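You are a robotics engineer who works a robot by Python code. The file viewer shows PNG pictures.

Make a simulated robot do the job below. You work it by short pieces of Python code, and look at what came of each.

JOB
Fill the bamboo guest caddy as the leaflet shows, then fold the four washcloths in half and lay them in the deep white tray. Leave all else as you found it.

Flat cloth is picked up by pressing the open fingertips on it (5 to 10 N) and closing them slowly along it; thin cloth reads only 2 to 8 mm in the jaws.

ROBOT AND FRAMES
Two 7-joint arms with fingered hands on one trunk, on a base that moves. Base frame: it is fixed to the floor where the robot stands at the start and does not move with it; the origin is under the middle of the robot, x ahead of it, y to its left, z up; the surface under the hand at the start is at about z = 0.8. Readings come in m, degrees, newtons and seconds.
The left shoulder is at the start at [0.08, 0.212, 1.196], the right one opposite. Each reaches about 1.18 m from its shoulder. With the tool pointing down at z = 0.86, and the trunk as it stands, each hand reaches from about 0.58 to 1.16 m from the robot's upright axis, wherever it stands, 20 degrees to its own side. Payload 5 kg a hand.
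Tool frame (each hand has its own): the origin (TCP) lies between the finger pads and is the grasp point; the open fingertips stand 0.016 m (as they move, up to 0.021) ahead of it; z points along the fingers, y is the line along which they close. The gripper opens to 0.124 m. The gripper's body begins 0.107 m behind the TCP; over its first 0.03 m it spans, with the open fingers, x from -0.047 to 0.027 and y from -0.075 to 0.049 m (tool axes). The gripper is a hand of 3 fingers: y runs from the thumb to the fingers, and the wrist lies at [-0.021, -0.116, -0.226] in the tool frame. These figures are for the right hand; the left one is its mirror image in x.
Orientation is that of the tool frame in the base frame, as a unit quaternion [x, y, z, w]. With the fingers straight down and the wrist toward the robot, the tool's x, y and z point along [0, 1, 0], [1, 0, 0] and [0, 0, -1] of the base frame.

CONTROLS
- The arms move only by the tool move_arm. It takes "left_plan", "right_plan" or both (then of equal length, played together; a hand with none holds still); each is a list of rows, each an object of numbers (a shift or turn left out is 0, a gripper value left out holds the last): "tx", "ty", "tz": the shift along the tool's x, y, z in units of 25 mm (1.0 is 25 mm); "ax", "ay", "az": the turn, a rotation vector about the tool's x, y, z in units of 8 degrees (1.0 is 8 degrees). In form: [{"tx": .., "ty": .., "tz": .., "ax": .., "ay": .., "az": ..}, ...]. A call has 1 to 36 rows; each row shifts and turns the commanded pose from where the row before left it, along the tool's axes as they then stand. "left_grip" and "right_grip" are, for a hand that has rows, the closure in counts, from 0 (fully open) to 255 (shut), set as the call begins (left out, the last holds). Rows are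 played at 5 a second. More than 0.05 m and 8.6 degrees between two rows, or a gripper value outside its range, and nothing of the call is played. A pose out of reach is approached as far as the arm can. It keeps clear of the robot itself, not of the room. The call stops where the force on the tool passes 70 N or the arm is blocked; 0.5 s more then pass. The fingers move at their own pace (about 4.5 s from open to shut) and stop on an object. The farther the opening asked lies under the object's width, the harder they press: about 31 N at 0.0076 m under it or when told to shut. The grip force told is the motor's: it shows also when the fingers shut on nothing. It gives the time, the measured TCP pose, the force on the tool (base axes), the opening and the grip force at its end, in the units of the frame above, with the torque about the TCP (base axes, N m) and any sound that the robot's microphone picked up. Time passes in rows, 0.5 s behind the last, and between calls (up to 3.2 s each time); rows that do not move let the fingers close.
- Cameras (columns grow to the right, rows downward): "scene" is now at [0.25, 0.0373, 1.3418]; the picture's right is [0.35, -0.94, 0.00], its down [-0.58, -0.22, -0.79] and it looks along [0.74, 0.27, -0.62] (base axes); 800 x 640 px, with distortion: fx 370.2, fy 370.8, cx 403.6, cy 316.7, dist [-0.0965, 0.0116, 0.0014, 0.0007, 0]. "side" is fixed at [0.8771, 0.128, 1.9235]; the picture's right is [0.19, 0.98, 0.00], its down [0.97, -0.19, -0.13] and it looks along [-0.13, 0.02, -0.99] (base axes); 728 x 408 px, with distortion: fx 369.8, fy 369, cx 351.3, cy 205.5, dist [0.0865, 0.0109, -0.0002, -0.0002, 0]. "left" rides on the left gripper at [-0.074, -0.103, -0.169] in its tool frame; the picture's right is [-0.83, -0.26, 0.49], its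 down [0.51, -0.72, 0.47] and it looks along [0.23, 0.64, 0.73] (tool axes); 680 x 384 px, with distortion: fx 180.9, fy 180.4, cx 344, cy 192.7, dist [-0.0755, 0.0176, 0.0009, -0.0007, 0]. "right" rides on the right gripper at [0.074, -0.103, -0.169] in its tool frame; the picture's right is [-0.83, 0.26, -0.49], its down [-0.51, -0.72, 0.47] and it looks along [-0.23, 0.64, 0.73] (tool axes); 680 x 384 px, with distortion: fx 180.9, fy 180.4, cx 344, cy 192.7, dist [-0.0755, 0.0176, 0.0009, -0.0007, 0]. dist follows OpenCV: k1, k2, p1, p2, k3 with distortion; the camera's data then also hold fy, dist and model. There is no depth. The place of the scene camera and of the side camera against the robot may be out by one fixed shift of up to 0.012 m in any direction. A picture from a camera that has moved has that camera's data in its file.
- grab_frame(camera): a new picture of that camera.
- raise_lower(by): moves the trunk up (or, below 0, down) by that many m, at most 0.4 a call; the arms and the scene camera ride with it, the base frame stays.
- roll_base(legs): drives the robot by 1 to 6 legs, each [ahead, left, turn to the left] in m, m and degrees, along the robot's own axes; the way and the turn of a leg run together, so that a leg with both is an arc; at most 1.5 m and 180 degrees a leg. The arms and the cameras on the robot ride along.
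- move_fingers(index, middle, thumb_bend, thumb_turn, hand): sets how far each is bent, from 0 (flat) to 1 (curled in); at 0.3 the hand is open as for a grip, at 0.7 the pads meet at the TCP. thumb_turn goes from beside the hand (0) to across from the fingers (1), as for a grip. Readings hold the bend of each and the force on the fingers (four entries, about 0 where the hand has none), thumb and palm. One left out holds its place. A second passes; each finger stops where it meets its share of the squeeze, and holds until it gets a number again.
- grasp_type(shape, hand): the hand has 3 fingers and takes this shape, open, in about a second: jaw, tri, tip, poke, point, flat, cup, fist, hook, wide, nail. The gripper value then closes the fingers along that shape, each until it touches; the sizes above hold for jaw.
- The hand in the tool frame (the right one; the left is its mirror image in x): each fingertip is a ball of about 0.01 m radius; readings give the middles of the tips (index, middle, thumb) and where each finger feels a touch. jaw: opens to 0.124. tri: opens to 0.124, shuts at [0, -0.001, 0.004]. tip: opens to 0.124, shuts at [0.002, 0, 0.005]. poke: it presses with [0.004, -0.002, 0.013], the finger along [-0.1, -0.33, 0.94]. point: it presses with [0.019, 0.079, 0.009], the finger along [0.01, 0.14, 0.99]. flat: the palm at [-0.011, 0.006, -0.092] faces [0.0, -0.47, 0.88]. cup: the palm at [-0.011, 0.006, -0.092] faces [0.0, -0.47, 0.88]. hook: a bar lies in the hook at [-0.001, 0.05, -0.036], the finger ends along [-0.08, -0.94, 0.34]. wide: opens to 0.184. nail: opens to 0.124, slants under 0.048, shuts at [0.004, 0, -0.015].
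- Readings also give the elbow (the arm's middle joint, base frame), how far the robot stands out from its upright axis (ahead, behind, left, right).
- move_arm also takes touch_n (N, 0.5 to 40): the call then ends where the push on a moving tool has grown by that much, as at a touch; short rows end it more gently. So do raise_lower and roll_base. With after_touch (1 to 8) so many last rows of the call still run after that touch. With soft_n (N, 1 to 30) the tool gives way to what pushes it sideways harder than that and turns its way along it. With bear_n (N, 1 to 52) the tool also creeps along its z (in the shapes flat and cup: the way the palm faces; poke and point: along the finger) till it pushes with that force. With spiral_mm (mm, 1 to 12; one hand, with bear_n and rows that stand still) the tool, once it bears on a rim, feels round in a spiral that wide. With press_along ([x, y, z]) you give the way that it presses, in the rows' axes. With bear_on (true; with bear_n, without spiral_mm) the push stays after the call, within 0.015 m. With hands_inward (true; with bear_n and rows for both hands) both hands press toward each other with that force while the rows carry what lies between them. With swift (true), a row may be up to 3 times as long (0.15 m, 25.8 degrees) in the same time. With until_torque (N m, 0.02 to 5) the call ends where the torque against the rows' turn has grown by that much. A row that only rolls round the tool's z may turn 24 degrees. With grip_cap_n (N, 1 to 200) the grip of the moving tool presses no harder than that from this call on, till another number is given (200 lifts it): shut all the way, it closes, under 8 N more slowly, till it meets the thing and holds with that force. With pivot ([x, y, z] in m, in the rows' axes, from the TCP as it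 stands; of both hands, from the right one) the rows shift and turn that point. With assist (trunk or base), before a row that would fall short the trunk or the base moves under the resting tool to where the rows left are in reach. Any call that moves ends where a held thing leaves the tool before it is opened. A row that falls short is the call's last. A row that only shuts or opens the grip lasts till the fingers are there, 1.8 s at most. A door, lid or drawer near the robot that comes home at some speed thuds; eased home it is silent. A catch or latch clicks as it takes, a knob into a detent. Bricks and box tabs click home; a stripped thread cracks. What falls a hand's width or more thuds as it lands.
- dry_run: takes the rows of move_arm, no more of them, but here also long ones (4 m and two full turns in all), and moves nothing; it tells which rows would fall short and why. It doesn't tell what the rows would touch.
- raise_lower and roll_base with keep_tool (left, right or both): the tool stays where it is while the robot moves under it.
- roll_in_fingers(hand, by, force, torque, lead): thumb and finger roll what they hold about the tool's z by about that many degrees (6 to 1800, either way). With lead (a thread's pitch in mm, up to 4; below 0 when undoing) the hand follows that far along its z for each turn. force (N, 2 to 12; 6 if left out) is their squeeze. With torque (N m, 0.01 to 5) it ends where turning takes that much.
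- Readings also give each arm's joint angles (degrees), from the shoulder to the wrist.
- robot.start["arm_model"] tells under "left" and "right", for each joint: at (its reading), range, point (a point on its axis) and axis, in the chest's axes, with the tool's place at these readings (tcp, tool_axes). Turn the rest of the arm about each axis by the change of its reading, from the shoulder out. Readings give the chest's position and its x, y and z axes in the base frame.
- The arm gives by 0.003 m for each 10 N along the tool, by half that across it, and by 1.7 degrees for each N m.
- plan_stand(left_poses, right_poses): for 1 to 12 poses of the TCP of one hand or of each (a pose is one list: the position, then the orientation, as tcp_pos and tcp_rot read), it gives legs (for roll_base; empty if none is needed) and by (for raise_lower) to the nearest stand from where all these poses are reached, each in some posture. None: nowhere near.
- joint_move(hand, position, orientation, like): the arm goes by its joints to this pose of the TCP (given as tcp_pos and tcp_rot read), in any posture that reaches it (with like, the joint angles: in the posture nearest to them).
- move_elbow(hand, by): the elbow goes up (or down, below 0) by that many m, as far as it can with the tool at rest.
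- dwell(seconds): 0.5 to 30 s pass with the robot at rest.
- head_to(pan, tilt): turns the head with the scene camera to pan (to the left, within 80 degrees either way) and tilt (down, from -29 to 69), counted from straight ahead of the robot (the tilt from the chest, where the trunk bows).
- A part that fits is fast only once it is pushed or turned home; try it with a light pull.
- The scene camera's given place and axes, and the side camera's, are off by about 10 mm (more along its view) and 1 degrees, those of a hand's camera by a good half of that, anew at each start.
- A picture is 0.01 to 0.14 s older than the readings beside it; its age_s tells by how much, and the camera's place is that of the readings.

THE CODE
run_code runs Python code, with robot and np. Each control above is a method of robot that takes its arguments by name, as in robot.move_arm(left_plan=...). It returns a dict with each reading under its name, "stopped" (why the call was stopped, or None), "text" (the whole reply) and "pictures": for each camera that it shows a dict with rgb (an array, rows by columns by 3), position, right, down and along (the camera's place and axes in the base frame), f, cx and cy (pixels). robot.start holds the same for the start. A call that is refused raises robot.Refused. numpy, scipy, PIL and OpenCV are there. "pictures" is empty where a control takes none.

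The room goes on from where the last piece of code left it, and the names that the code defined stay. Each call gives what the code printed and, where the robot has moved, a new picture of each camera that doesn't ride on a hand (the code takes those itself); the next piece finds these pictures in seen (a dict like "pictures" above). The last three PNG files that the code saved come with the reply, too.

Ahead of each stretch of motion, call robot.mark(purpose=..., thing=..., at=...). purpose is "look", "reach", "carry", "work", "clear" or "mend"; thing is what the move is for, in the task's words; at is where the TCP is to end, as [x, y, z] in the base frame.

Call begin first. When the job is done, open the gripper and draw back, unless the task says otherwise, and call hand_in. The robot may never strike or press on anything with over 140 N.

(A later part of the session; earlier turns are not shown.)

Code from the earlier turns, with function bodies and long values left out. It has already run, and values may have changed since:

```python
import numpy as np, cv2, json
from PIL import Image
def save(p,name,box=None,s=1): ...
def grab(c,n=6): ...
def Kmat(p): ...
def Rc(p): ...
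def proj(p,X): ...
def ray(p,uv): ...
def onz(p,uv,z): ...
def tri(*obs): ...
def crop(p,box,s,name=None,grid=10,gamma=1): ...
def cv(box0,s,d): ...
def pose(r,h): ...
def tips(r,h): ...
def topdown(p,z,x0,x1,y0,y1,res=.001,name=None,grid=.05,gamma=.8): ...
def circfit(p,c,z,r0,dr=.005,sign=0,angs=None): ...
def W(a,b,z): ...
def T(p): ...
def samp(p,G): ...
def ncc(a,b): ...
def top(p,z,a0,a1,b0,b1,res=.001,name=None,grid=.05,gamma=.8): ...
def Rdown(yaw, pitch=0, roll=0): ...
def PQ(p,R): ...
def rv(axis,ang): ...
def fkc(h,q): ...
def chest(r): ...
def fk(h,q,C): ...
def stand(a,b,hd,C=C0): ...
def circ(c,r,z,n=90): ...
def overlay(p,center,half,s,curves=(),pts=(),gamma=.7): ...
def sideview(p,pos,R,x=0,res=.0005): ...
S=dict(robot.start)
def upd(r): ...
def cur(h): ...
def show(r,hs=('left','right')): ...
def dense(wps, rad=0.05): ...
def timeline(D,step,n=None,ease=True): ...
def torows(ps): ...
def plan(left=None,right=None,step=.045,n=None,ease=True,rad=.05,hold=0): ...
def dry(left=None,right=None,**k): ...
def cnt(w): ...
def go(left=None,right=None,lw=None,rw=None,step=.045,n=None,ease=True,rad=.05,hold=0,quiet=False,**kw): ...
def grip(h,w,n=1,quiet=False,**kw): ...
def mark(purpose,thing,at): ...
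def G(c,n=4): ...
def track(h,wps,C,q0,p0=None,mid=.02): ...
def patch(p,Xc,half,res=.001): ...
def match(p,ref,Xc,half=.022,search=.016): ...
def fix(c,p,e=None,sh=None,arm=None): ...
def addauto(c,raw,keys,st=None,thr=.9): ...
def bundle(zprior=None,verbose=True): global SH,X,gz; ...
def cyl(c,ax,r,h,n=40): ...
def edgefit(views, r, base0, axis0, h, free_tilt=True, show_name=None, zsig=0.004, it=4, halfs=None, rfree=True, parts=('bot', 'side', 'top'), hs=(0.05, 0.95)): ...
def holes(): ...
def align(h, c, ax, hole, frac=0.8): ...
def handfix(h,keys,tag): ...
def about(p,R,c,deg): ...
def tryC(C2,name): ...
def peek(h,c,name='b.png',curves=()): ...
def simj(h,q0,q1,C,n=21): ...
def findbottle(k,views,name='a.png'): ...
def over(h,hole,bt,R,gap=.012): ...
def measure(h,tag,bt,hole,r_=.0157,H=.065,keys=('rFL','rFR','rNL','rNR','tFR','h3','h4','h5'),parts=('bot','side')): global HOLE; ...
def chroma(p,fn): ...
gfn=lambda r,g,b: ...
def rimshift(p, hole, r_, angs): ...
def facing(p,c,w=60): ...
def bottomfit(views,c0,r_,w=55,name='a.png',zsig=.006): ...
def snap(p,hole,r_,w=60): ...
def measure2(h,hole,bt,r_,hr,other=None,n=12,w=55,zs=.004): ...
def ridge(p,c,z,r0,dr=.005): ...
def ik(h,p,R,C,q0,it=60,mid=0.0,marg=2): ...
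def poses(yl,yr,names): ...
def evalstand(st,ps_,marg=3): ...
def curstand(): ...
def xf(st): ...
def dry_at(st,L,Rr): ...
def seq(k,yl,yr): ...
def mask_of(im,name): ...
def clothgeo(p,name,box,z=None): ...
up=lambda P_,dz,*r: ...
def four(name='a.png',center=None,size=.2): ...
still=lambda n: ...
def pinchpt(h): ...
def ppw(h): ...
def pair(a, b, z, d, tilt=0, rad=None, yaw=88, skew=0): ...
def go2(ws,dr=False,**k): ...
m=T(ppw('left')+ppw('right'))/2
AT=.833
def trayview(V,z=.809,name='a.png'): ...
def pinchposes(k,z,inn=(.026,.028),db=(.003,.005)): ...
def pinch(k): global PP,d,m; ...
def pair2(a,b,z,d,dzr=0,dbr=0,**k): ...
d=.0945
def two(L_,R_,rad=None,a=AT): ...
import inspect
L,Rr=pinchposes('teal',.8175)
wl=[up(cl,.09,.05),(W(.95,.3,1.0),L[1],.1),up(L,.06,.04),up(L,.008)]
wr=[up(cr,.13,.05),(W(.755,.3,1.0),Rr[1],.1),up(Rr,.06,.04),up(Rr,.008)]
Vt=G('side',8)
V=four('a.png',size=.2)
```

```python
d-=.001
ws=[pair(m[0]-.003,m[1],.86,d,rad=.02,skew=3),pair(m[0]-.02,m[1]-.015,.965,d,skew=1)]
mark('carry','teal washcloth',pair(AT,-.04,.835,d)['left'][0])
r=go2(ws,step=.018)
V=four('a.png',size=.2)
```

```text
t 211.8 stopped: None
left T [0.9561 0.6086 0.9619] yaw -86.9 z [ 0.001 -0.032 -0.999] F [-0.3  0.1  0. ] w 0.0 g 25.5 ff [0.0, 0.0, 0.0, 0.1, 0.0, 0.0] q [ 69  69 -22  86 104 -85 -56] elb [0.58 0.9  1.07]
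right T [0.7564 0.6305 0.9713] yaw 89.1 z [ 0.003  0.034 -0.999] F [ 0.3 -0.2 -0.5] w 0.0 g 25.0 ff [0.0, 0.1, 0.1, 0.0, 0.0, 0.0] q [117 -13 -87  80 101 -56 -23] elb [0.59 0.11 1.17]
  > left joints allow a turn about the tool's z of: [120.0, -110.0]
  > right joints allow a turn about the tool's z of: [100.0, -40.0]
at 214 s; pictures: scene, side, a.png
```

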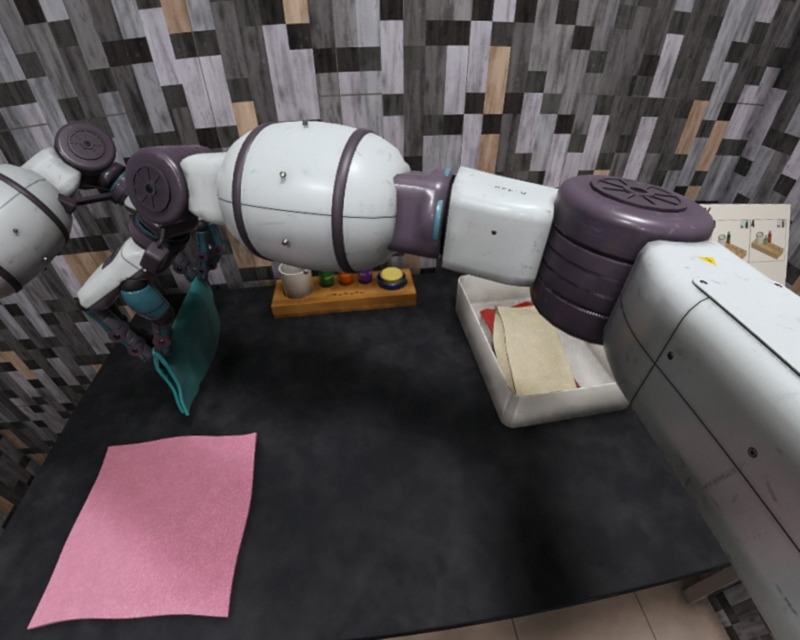

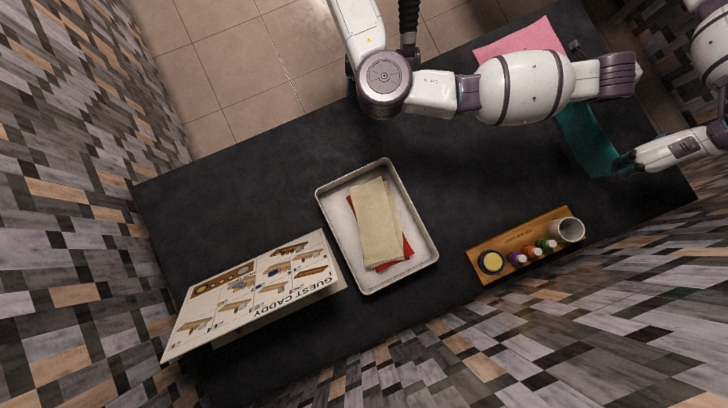

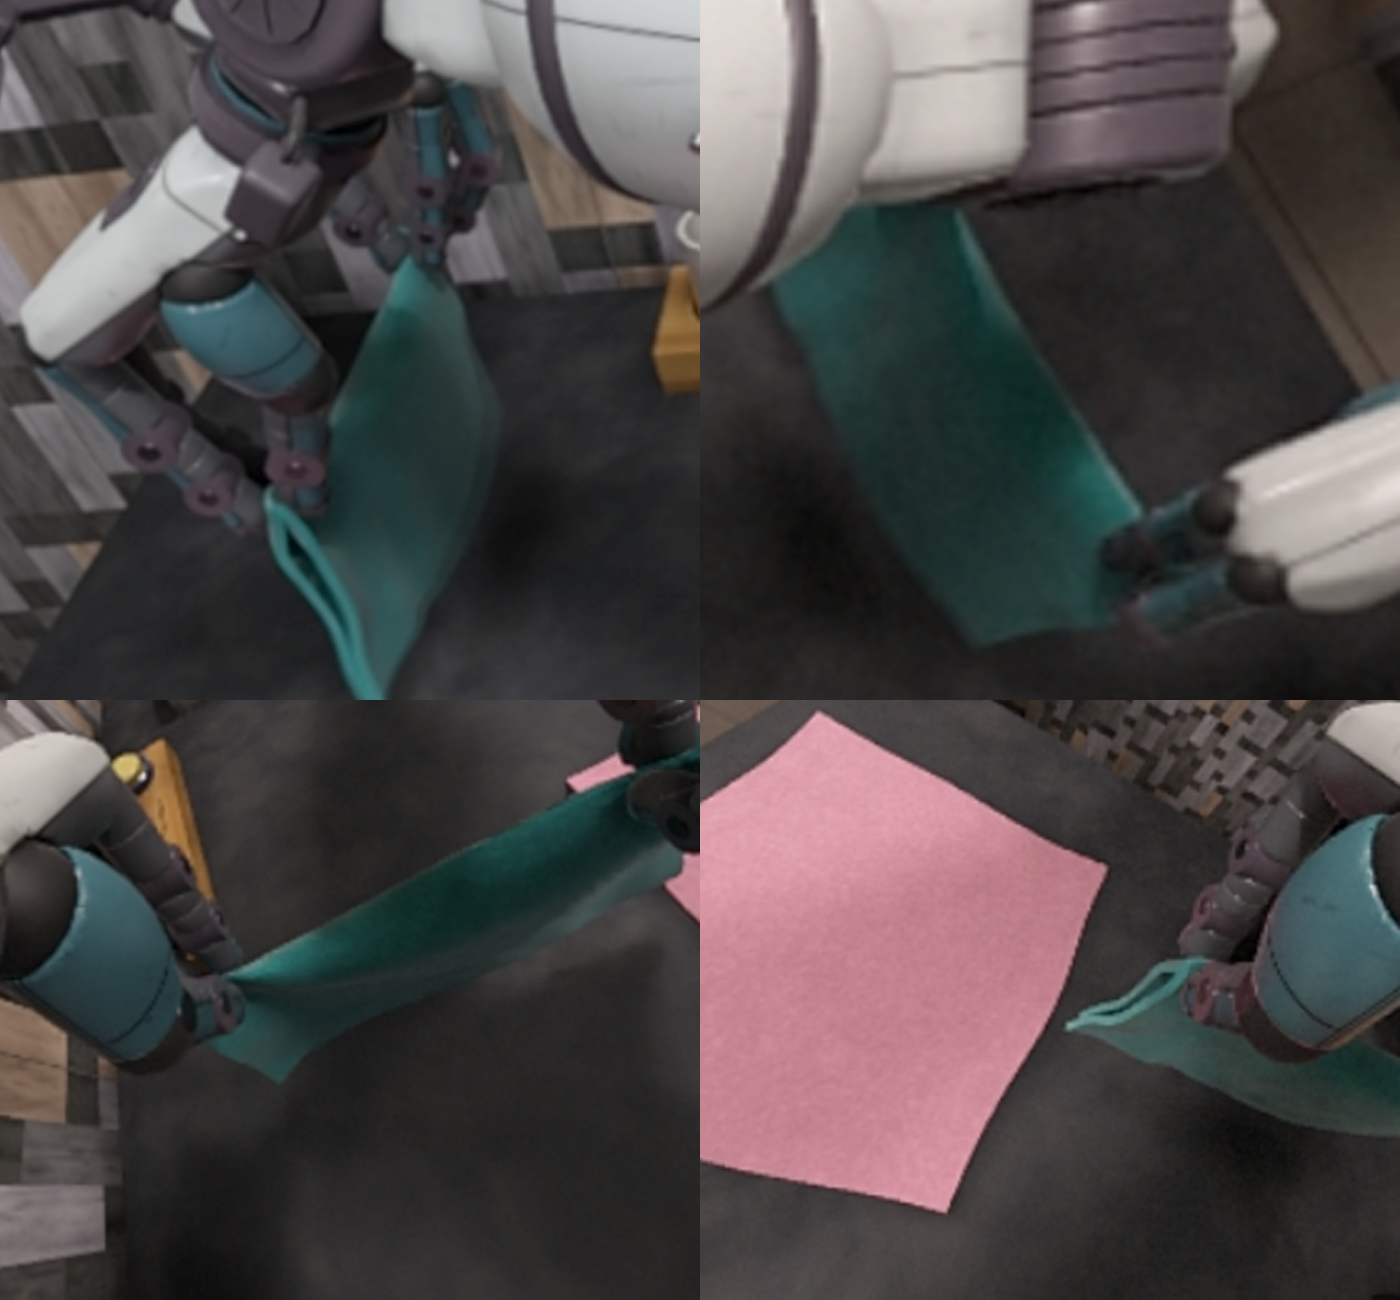

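```python
ws=[pair(AT+.005,.45,1.035,d,rad=.06,skew=1),pair(AT,.072,1.035,d,rad=.03,skew=1),pair(AT,.072,.955,d,skew=1)]
print(go2(ws,dr=True)['text'][:80])
r=go2(ws,step=.034)
V=four('a.png',size=.2)
```

```text
dry 16 rows: every row is in reach
left fingertips at the last pose, as now bent (base frame): [[0.88, 0.288, 0.954], [0.902, 0.297, 0.956], [0.881, 0.31, 0.954]]
right fingertips at the last pose, as now bent (base frame): [[0.683, 0.259, 0.962], [0.706, 0.266, 0.962], [0.696, 0.243, 0.962]]
every row is in reach
left fingertips at the last pose, as now bent (base frame)
t 218.5 stopped: None
left T [0.9308 0.0608 0.9576] yaw -87.4 z [ 0.004 -0.035 -0.999] F [-0.2  0.  -0.1] w 0.0 g 24.7 ff [0.0, 0.0, 0.1, 0.0, 0.0, 0.0] q [ 94  23 -46  78  73 -78 -24] elb [0.72 0.53 1.02]
right T [0.7347 0.0835 0.9647] yaw 89.3 z [-0.     0.028 -1.   ] F [ 0.2 -0.4 -0.2] w 0.0 g 25.0 ff [0.0, 0.0, 0.0, 0.0, 0.0, 0.0] q [112  39 -79  96 116 -75 -59] elb [ 0.37 -0.25  1.14]
  > left joints allow a turn about the tool's z of: [90.0, -120.0]
  > right joints allow a turn about the tool's z of: [210.0, -110.0]
at 219 s; pictures: scene, side, a.png
```

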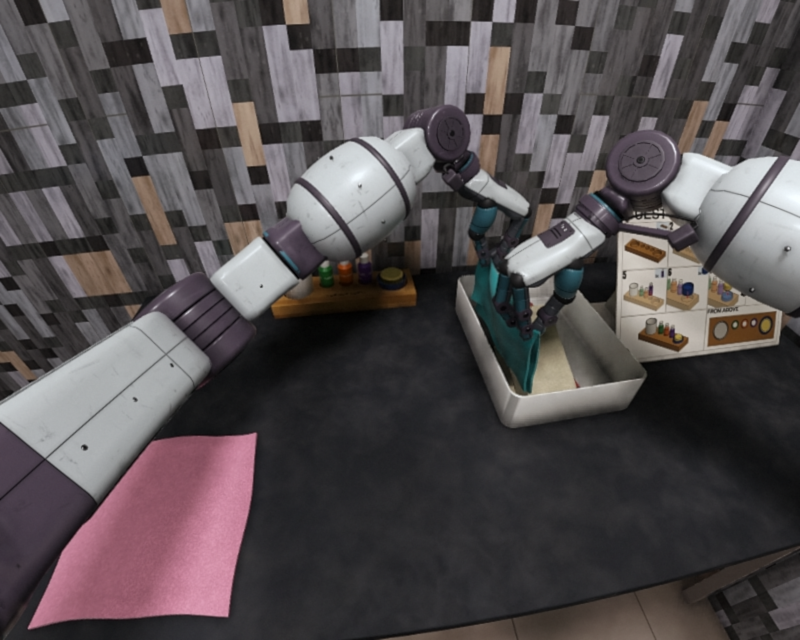

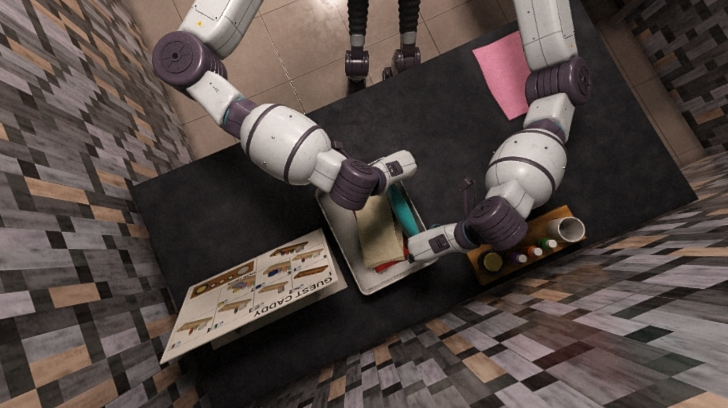

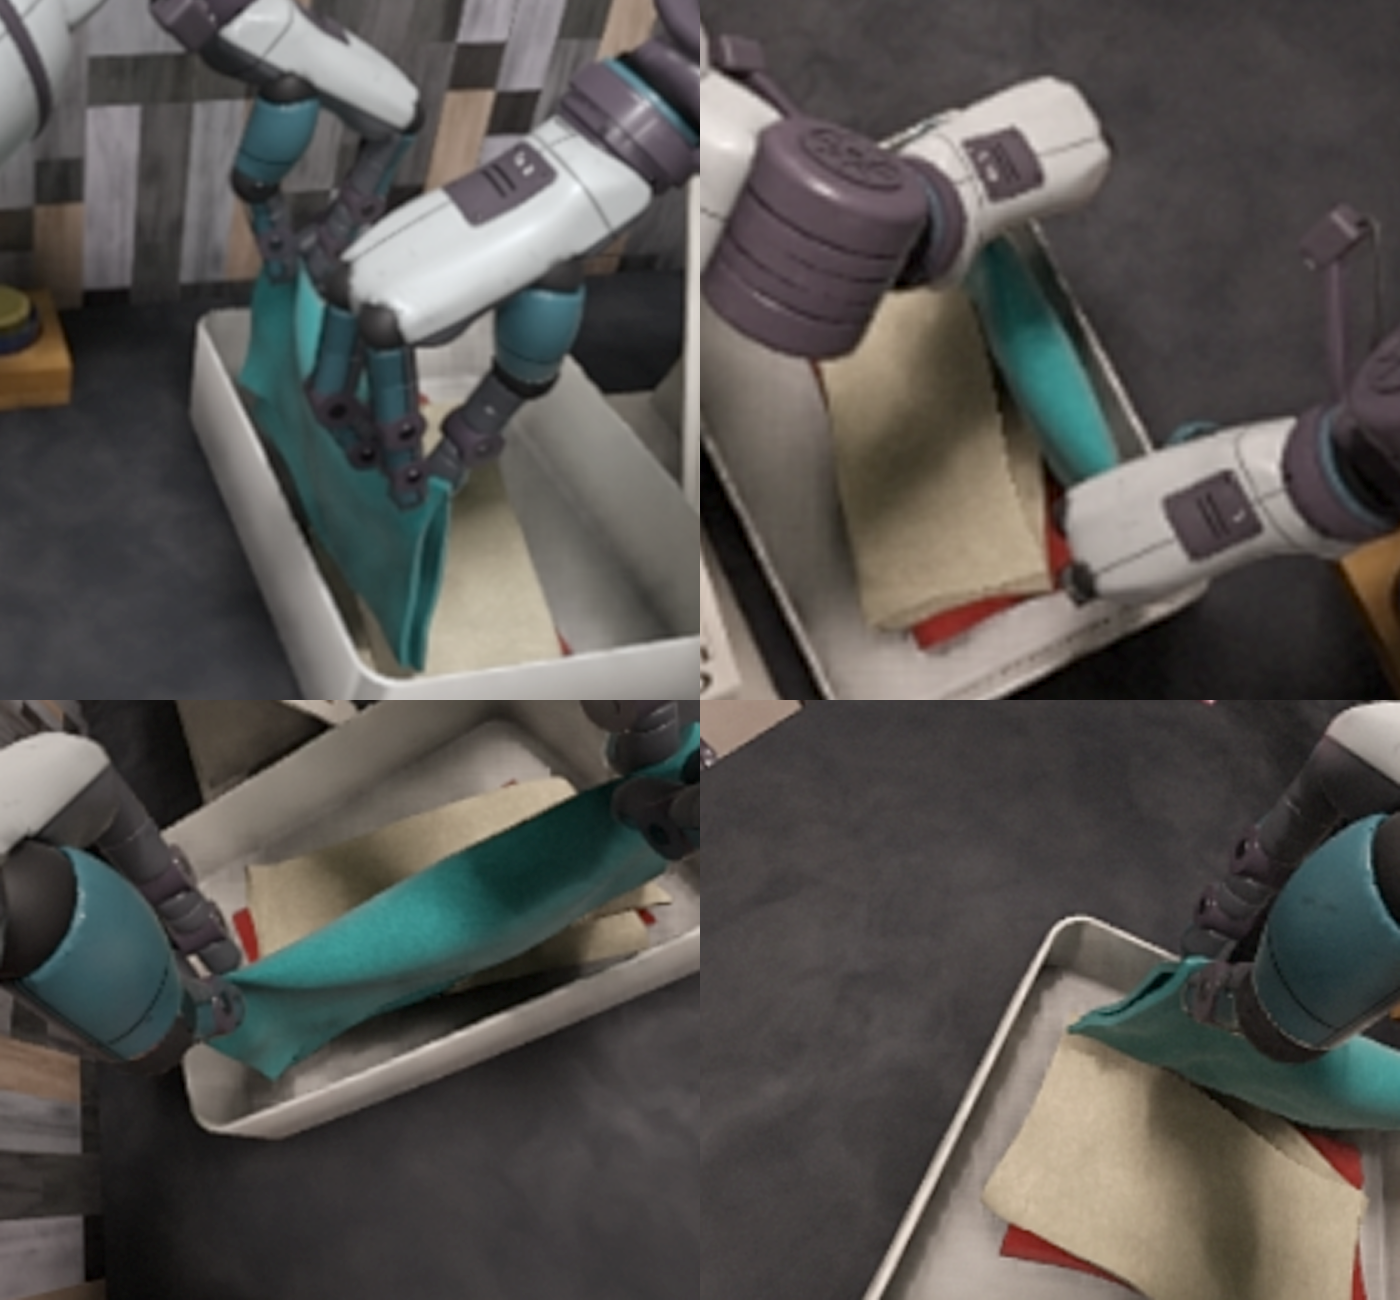

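```python
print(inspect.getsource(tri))
Image.fromarray(np.hstack([crop(V['scene'],(450,250,570,410),5,20,0,.6),crop(V['left'],(320,200,440,360),5,20,0,.6)])).save('a.png')
```

```text
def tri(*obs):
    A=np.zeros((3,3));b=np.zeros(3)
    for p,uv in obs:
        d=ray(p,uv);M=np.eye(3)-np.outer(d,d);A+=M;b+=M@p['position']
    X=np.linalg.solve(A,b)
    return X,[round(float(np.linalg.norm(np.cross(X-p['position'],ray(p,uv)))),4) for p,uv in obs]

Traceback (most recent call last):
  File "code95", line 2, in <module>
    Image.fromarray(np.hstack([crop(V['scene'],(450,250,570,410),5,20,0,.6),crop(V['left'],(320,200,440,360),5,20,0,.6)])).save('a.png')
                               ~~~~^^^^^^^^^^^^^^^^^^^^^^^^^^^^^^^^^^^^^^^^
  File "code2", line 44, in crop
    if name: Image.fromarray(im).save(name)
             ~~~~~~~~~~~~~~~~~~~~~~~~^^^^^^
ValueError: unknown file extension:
at 219 s; pictures: none, as the robot has not moved
```

```python
Image.fromarray(np.hstack([crop(V['scene'],(450,250,570,410),5,None,20,.6),crop(V['left'],(320,200,440,360),5,None,20,.6)])).save('a.png')
X,e=tri((V['scene'],(528,392)),(V['right'],(287.5,262)));print(T(X),e)
X,e=tri((V['scene'],(471,297)),(V['left'],(370,281)));print(T(X),e)
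```

```text
[0.705  0.0605 0.8416] [0.0002, 0.0002]
[0.9466 0.0945 0.8594] [0.0007, 0.0007]
at 219 s; pictures: a.png
```

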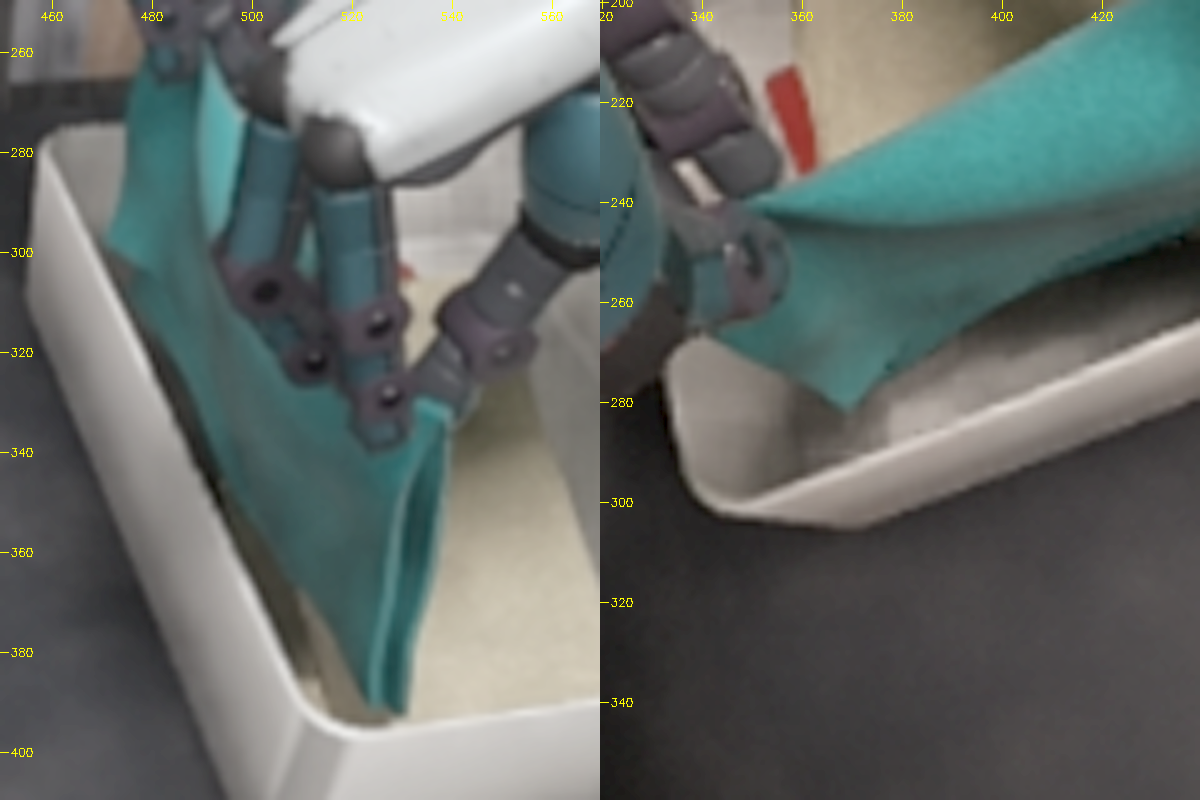

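```python
ws=[pair(AT,.076,.928,d,rad=.012,skew=0),pair(AT,.02,.878,d,rad=.03,skew=0),pair(AT,-.026,.856,d,skew=0)]
r=go2(ws,step=.014)
V=four('a.png',size=.2); trayview(V,.818,'b.png')
```

```text
t 222.2 stopped: None
left T [ 0.9338 -0.0371  0.8576] yaw -87.9 z [ 0.001 -0.024 -1.   ] F [-0.3  0.1 -0.3] w 0.0 g 24.7 ff [0.1, 0.0, 0.1, 0.0, 0.0, 0.0] q [ 93  12 -51  62  69 -69 -30] elb [0.7  0.44 1.  ]
right T [ 0.734  -0.0125  0.8659] yaw 88.1 z [-0.003  0.021 -1.   ] F [ 0.4  0.2 -0.1] w 0.0 g 24.6 ff [0.1, 0.0, 0.1, 0.1, 0.0, 0.1] q [105  43 -80  89 115 -75 -72] elb [ 0.33 -0.27  1.11]
  > left joints allow a turn about the tool's z of: [40.0, -140.0]
  > right joints allow a turn about the tool's z of: [210.0, -110.0]
at 222 s; pictures: scene, side, a.png, b.png
```

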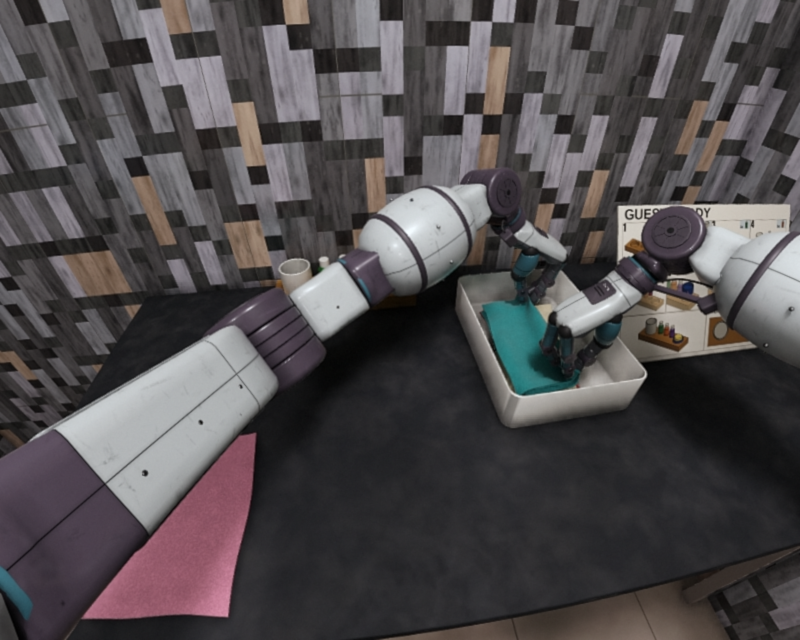

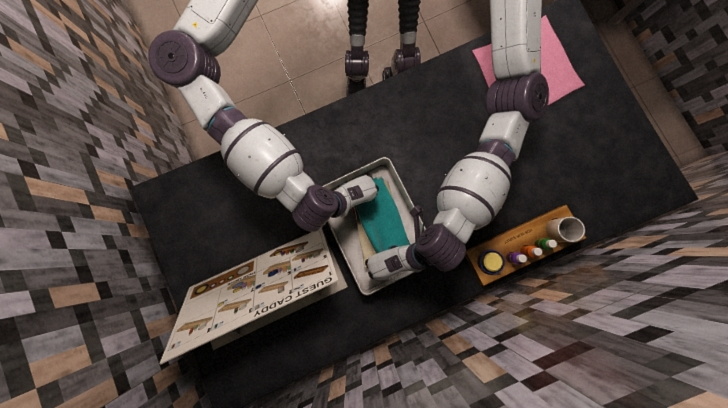

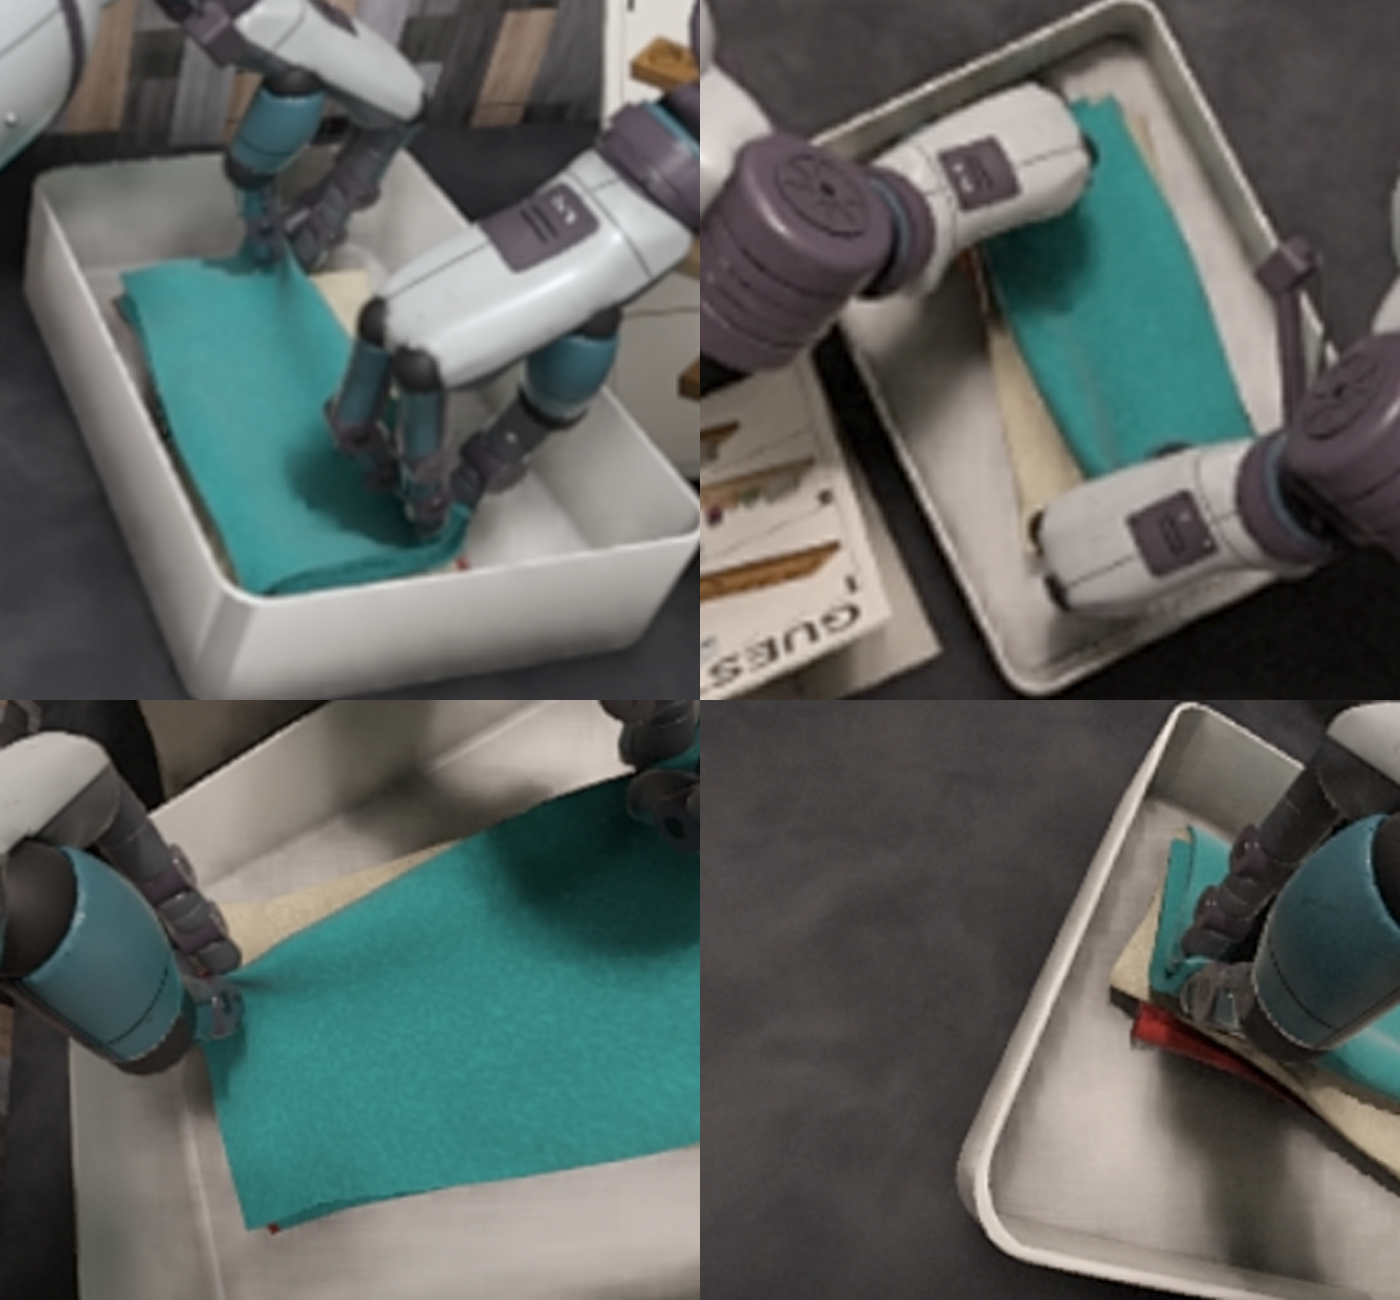

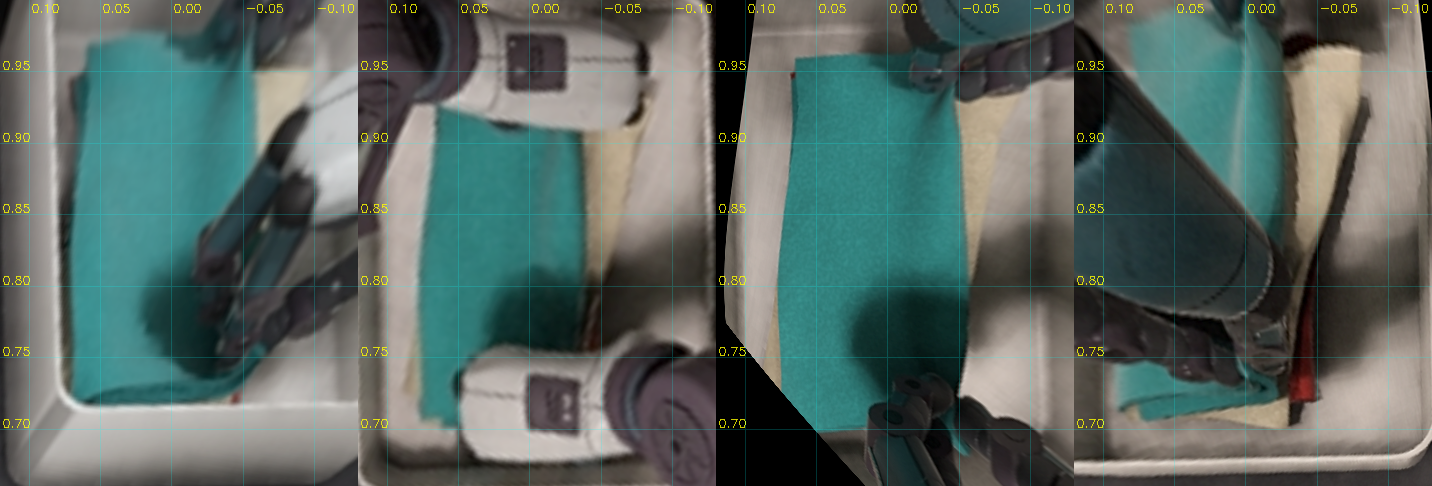

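```python
r=go2([two((-.034,.849),(-.042,.851))],step=.008)
mark('clear','teal washcloth',cur('left')[0]+[0,0,.1])
L=cur('left');Rr=cur('right')
r=go(left=[up(L,.004)],right=[up(Rr,.004)],lw=.03,rw=.03,n=2,hold=2)
V=four('a.png',size=.2); trayview(V,.822,'b.png')
```

```text
t 223.1 stopped: None
left T [ 0.9332 -0.0457  0.8504] yaw -87.9 z [ 0.001 -0.024 -1.   ] F [-0.2  0.1 -0.1] w 0.0 g 24.5 ff [0.0, 0.0, 0.1, 0.0, 0.1, 0.0] q [ 93  11 -51  61  69 -69 -31] elb [0.7  0.43 1.  ]
right T [ 0.7333 -0.0286  0.86  ] yaw 87.5 z [ 0.    0.03 -1.  ] F [0.5 0.1 0.2] w 0.0 g 24.8 ff [0.0, 0.0, 0.0, 0.1, 0.1, 0.0] q [104  44 -80  87 115 -75 -73] elb [ 0.32 -0.27  1.1 ]
  > left joints allow a turn about the tool's z of: [40.0, -150.0]
  > right joints allow a turn about the tool's z of: [220.0, -120.0]
t 224.4 stopped: None
left T [ 0.9335 -0.0457  0.8537] yaw -87.9 z [ 0.001 -0.024 -1.   ] F [-0.3  0.1 -0.1] w 0.03 g 0.0 ff [0.1, 0.1, 0.1, 0.0, 0.0, 0.0] q [ 93  11 -51  61  69 -69 -31] elb [0.7  0.43 1.  ]
right T [ 0.7335 -0.0281  0.8649] yaw 87.6 z [ 0.     0.028 -1.   ] F [ 0.2  0.  -0.2] w 0.0314 g 0.0 ff [0.1, 0.0, 0.0, 0.0, 0.0, 0.0] q [104  44 -80  87 115 -75 -73] elb [ 0.32 -0.27  1.1 ]
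  > left joints allow a turn about the tool's z of: [40.0, -150.0]
  > right joints allow a turn about the tool's z of: [220.0, -120.0]
at 224 s; pictures: scene, side, a.png, b.png
```

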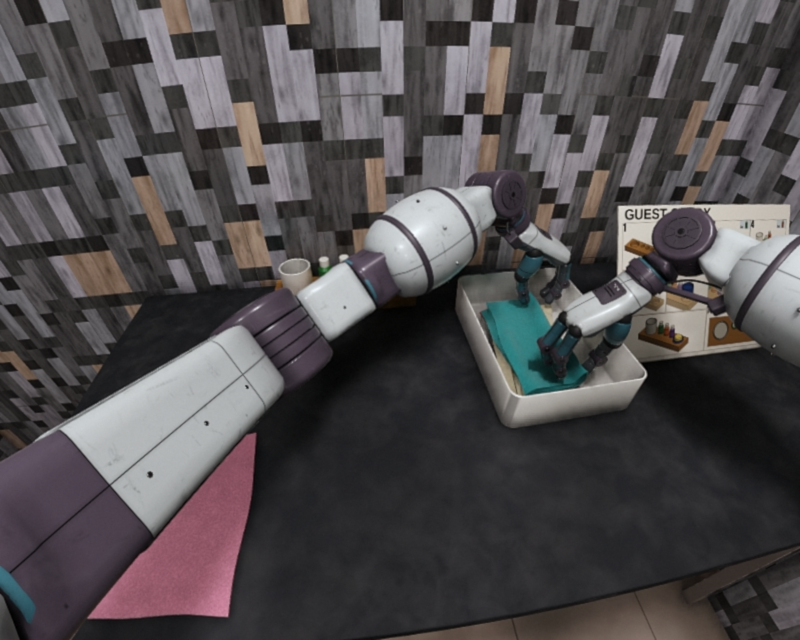

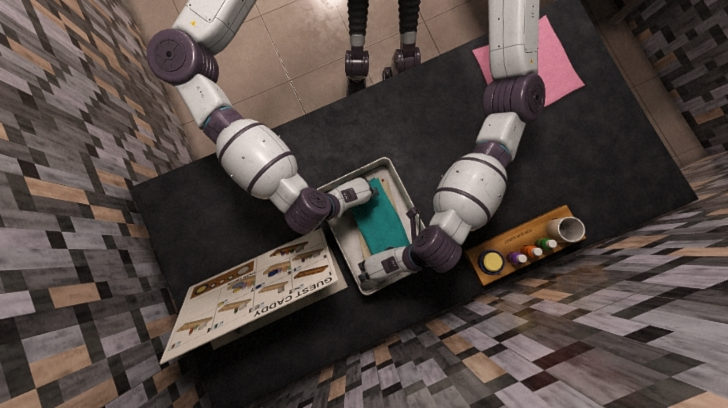

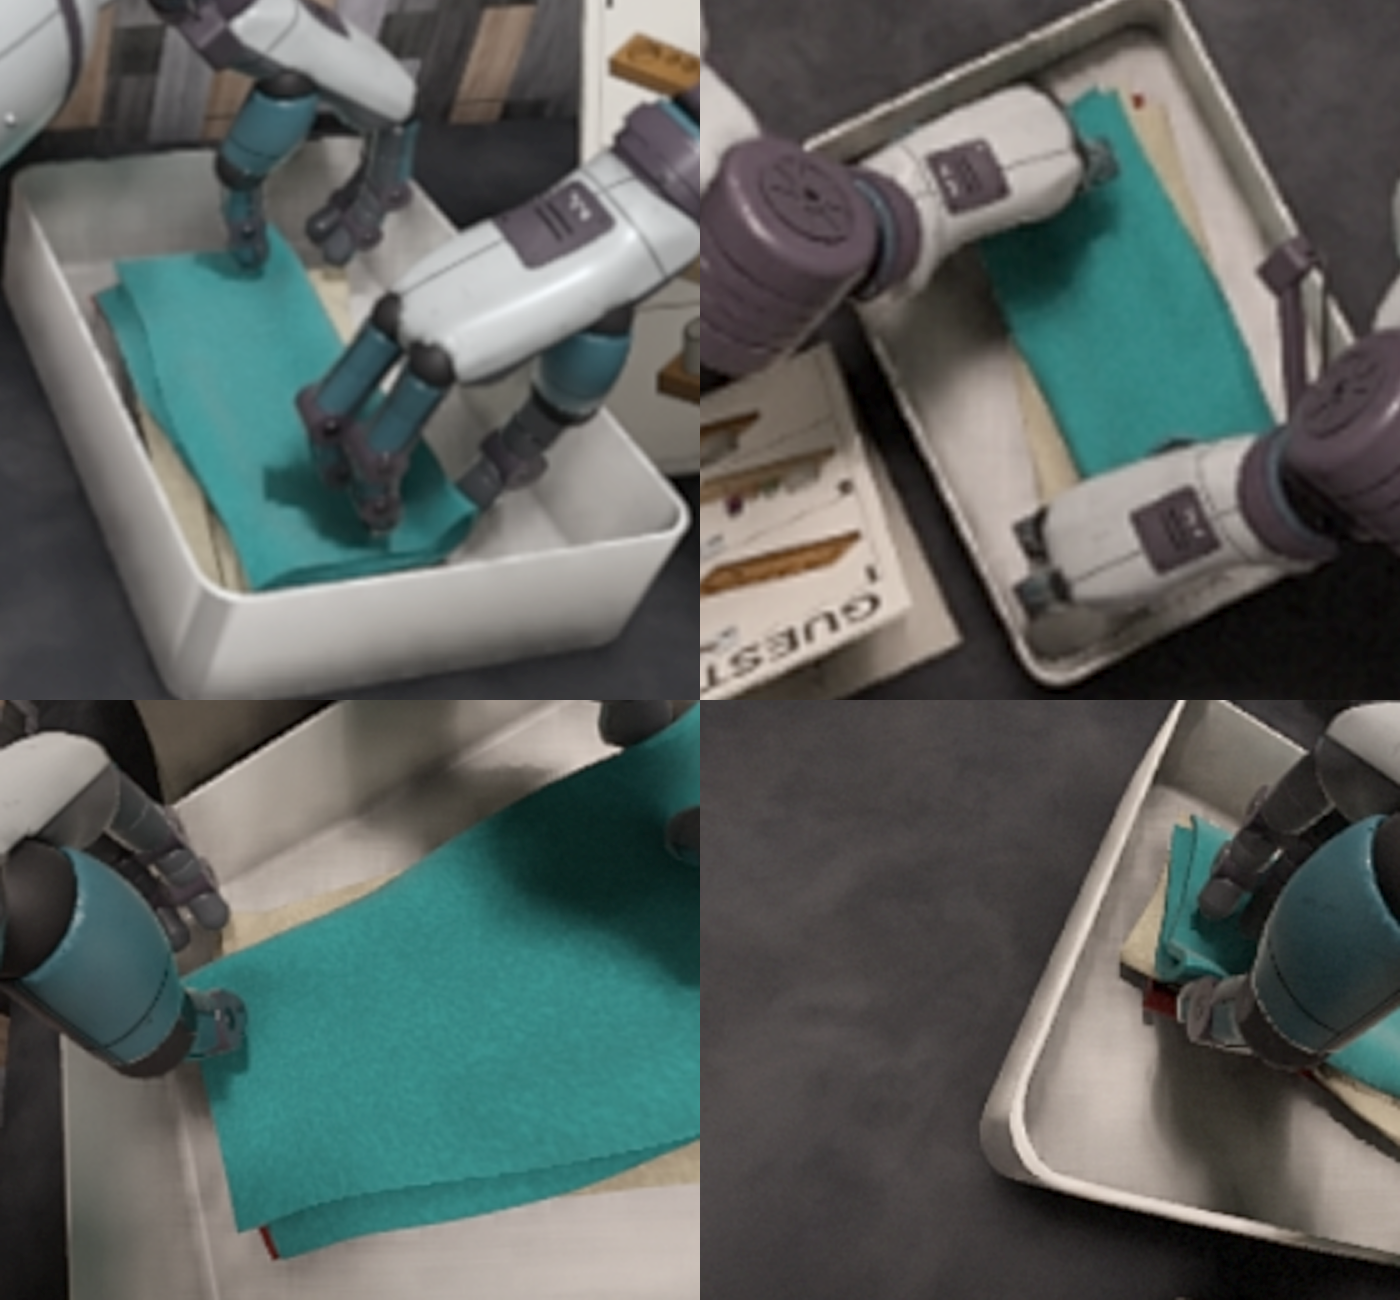

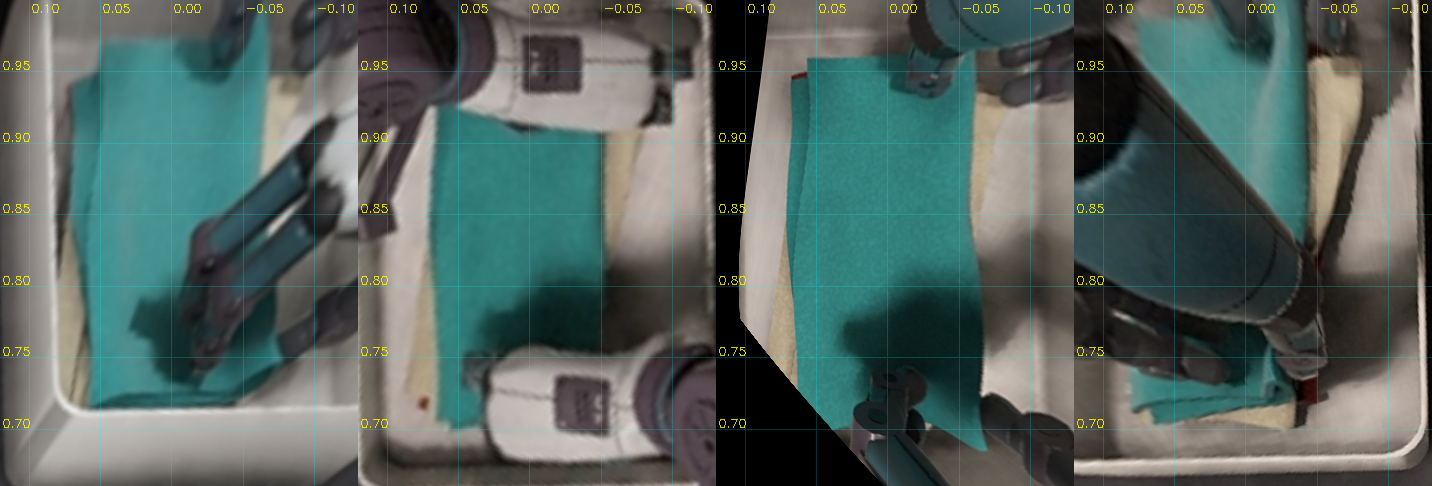

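```python
Vs=G('side',10)
Image.fromarray(crop(Vs,(540,0,728,200),5,None,20,.45)).save('a.png')
for P in [(.38,.97,.8),(.38,.97,.95),(.36,1.01,1.05),(.43,.85,.8)]: print(P,proj(Vs,W(*P)))
L,Rr=pinchposes('pink',.8175)
cl,cr=cur('left'),cur('right')
wl=[up(cl,.13,.05),(W(.80,.35,1.0),L[1],.1),up(L,.06,.04),up(L,.008)]
wr=[up(cr,.12,.05),(W(.60,.35,1.0),Rr[1],.1),up(Rr,.06,.04),up(Rr,.008)]
print(T(L[0]),T(Rr[0]))
_=dry(left=wl,right=wr)
print([k for k in S.keys()])
print(robot.start['arm_model']['left'])
```

```text
(0.38, 0.97, 0.8) [598.3069 -36.9764]
(0.38, 0.97, 0.95) [639.0994 -84.4882]
(0.36, 1.01, 1.05) [ 689.0881 -143.2773]
(0.43, 0.85, 0.8) [568.7266  -5.1874]
[0.687  0.6359 0.8145] [0.49   0.6373 0.8225]
dry 22 rows: every row is in reach
left fingertips at the last pose, as now bent (base frame): [[0.508, 0.761, 0.821], [0.533, 0.767, 0.821], [0.504, 0.812, 0.821]]
right fingertips at the last pose, as now bent (base frame): [[0.303, 0.761, 0.825], [0.326, 0.766, 0.825], [0.322, 0.713, 0.826]]
['stopped', 'text', 'time', 'left_tcp_pos', 'left_tcp_rot', 'left_force', 'left_wrist_torque', 'left_width', 'left_grasp_force', 'left_shape', 'left_bend', 'left_finger forces', 'left_fingertips', 'left_joint angles', 'left_elbow', 'right_tcp_pos', 'right_tcp_rot', 'right_force', 'right_wrist_torque', 'right_width', 'right_grasp_force', 'right_shape', 'right_bend', 'right_finger forces', 'right_fingertips', 'right_joint angles', 'right_elbow', 'trunk travel left (down, up)', 'robot x, y, heading', 'stands out', 'chest position', 'chest axes', 'head pan, tilt', 'pictures', 'arm_model', "left joints allow a turn about the tool's z of", 'left_mean force', 'left_touch', 'right_mean force', 'left hand out of reach, approached as far as the arm can', 'stopped in row 11 (left hand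)', "right joints allow a turn about the tool's z of", 'right_touch', 'stopped in row 12 (right hand)', 'stopped in row 13 (right hand)', 'stopped in row 13 (left hand)', 'stopped in row 11 (right hand)', 'a touch in row 9; it went on from row 14', 'stopped in row 4 (right hand)']
{'at': [-6.91, 49.67, 57.65, 141.04, 68.03, -85.81, 14.09], 'range': [[-66.0, 170.0], [-23.0, 147.0], [-147.0, 147.0], [2.0, 144.0], [-164.0, 164.0], [-115.0, 115.0], [-172.0, 172.0]], 'point': [[0.02, 0.128, 0.0], [0.02, 0.2117, 0.0], [0.0088, 0.3211, -0.0922], [0.0046, 0.5961, -0.2867], [0.0825, 0.5934, -0.1635], [0.2156, 0.5186, 0.0951], [0.2662, 0.5185, 0.0737]], 'axis': [[0.0, -1.0, 0.0], [0.9927, 0.0, -0.1203], [0.0779, -0.7623, 0.6425], [0.7896, -0.3463, -0.5066], [-0.4432, 0.249, -0.8611], [-0.0982, -0.9683, -0.2295], [-0.921, 0.0011, 0.3895]], 'slides': [False, False, False, False, False, False, False], 'tcp': [0.4287, 0.4972, -0.0421], 'tool_axes': [[0.0035, 1.0, 0.0054], [0.8653, -0.0057, 0.5012], [0.5012, 0.0029, -0.8653]]}
at 224 s; pictures: scene, side, a.png
```

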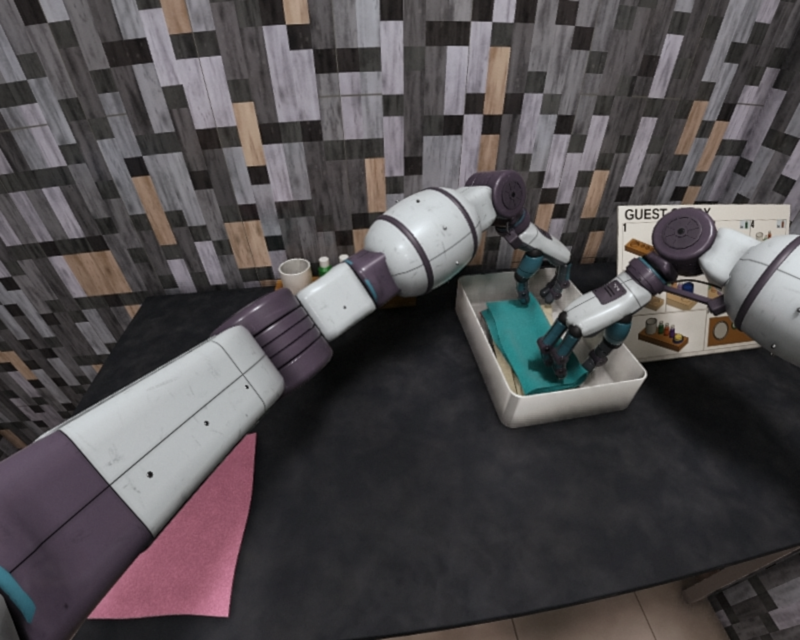

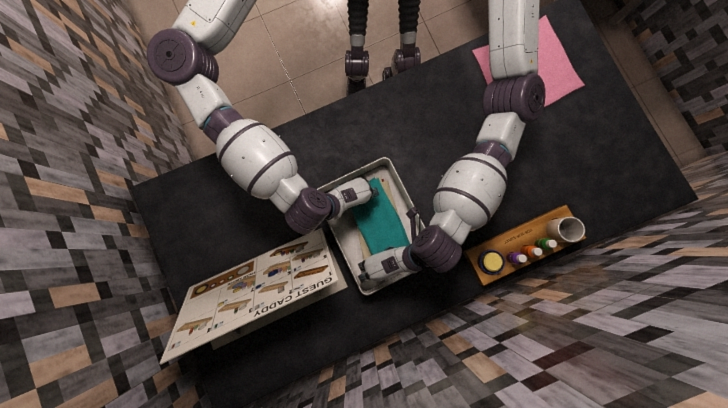

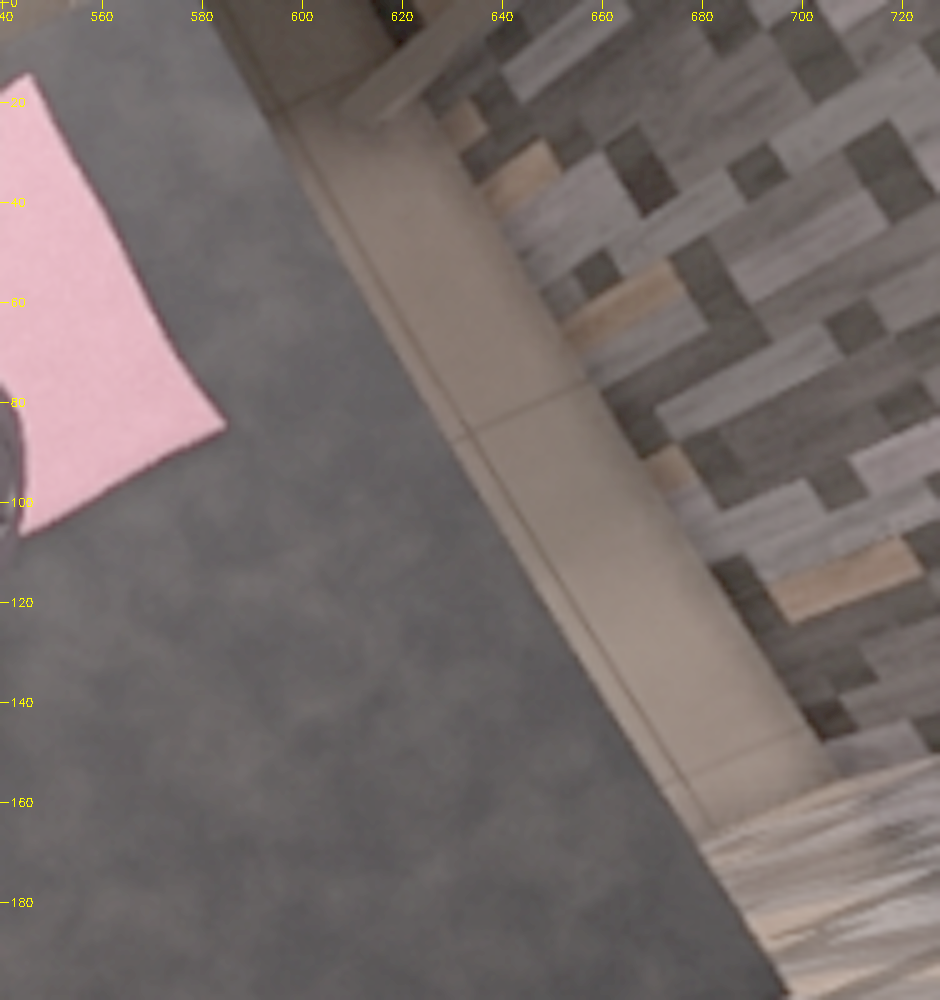

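```python
print(T(onz(Vs,(612,23),0.0)), T(onz(Vs,(650,60),0.0)))
st=robot.start['pictures']
print(st.keys())
Image.fromarray((255*(st['scene']['rgb']/255.)**.7).astype(np.uint8)).save('a.png')
Image.fromarray(np.vstack([crop(st['left'],(0,0,680,384),1.8,None,40,.6),crop(G('right',4),(0,0,680,384),1.8,None,40,.6)])).save('b.png')
```

```text
[0.3484 1.6462 0.    ] [0.6109 1.7129 0.    ]
dict_keys(['scene', 'right', 'left', 'side'])
at 224 s; pictures: a.png, b.png
```

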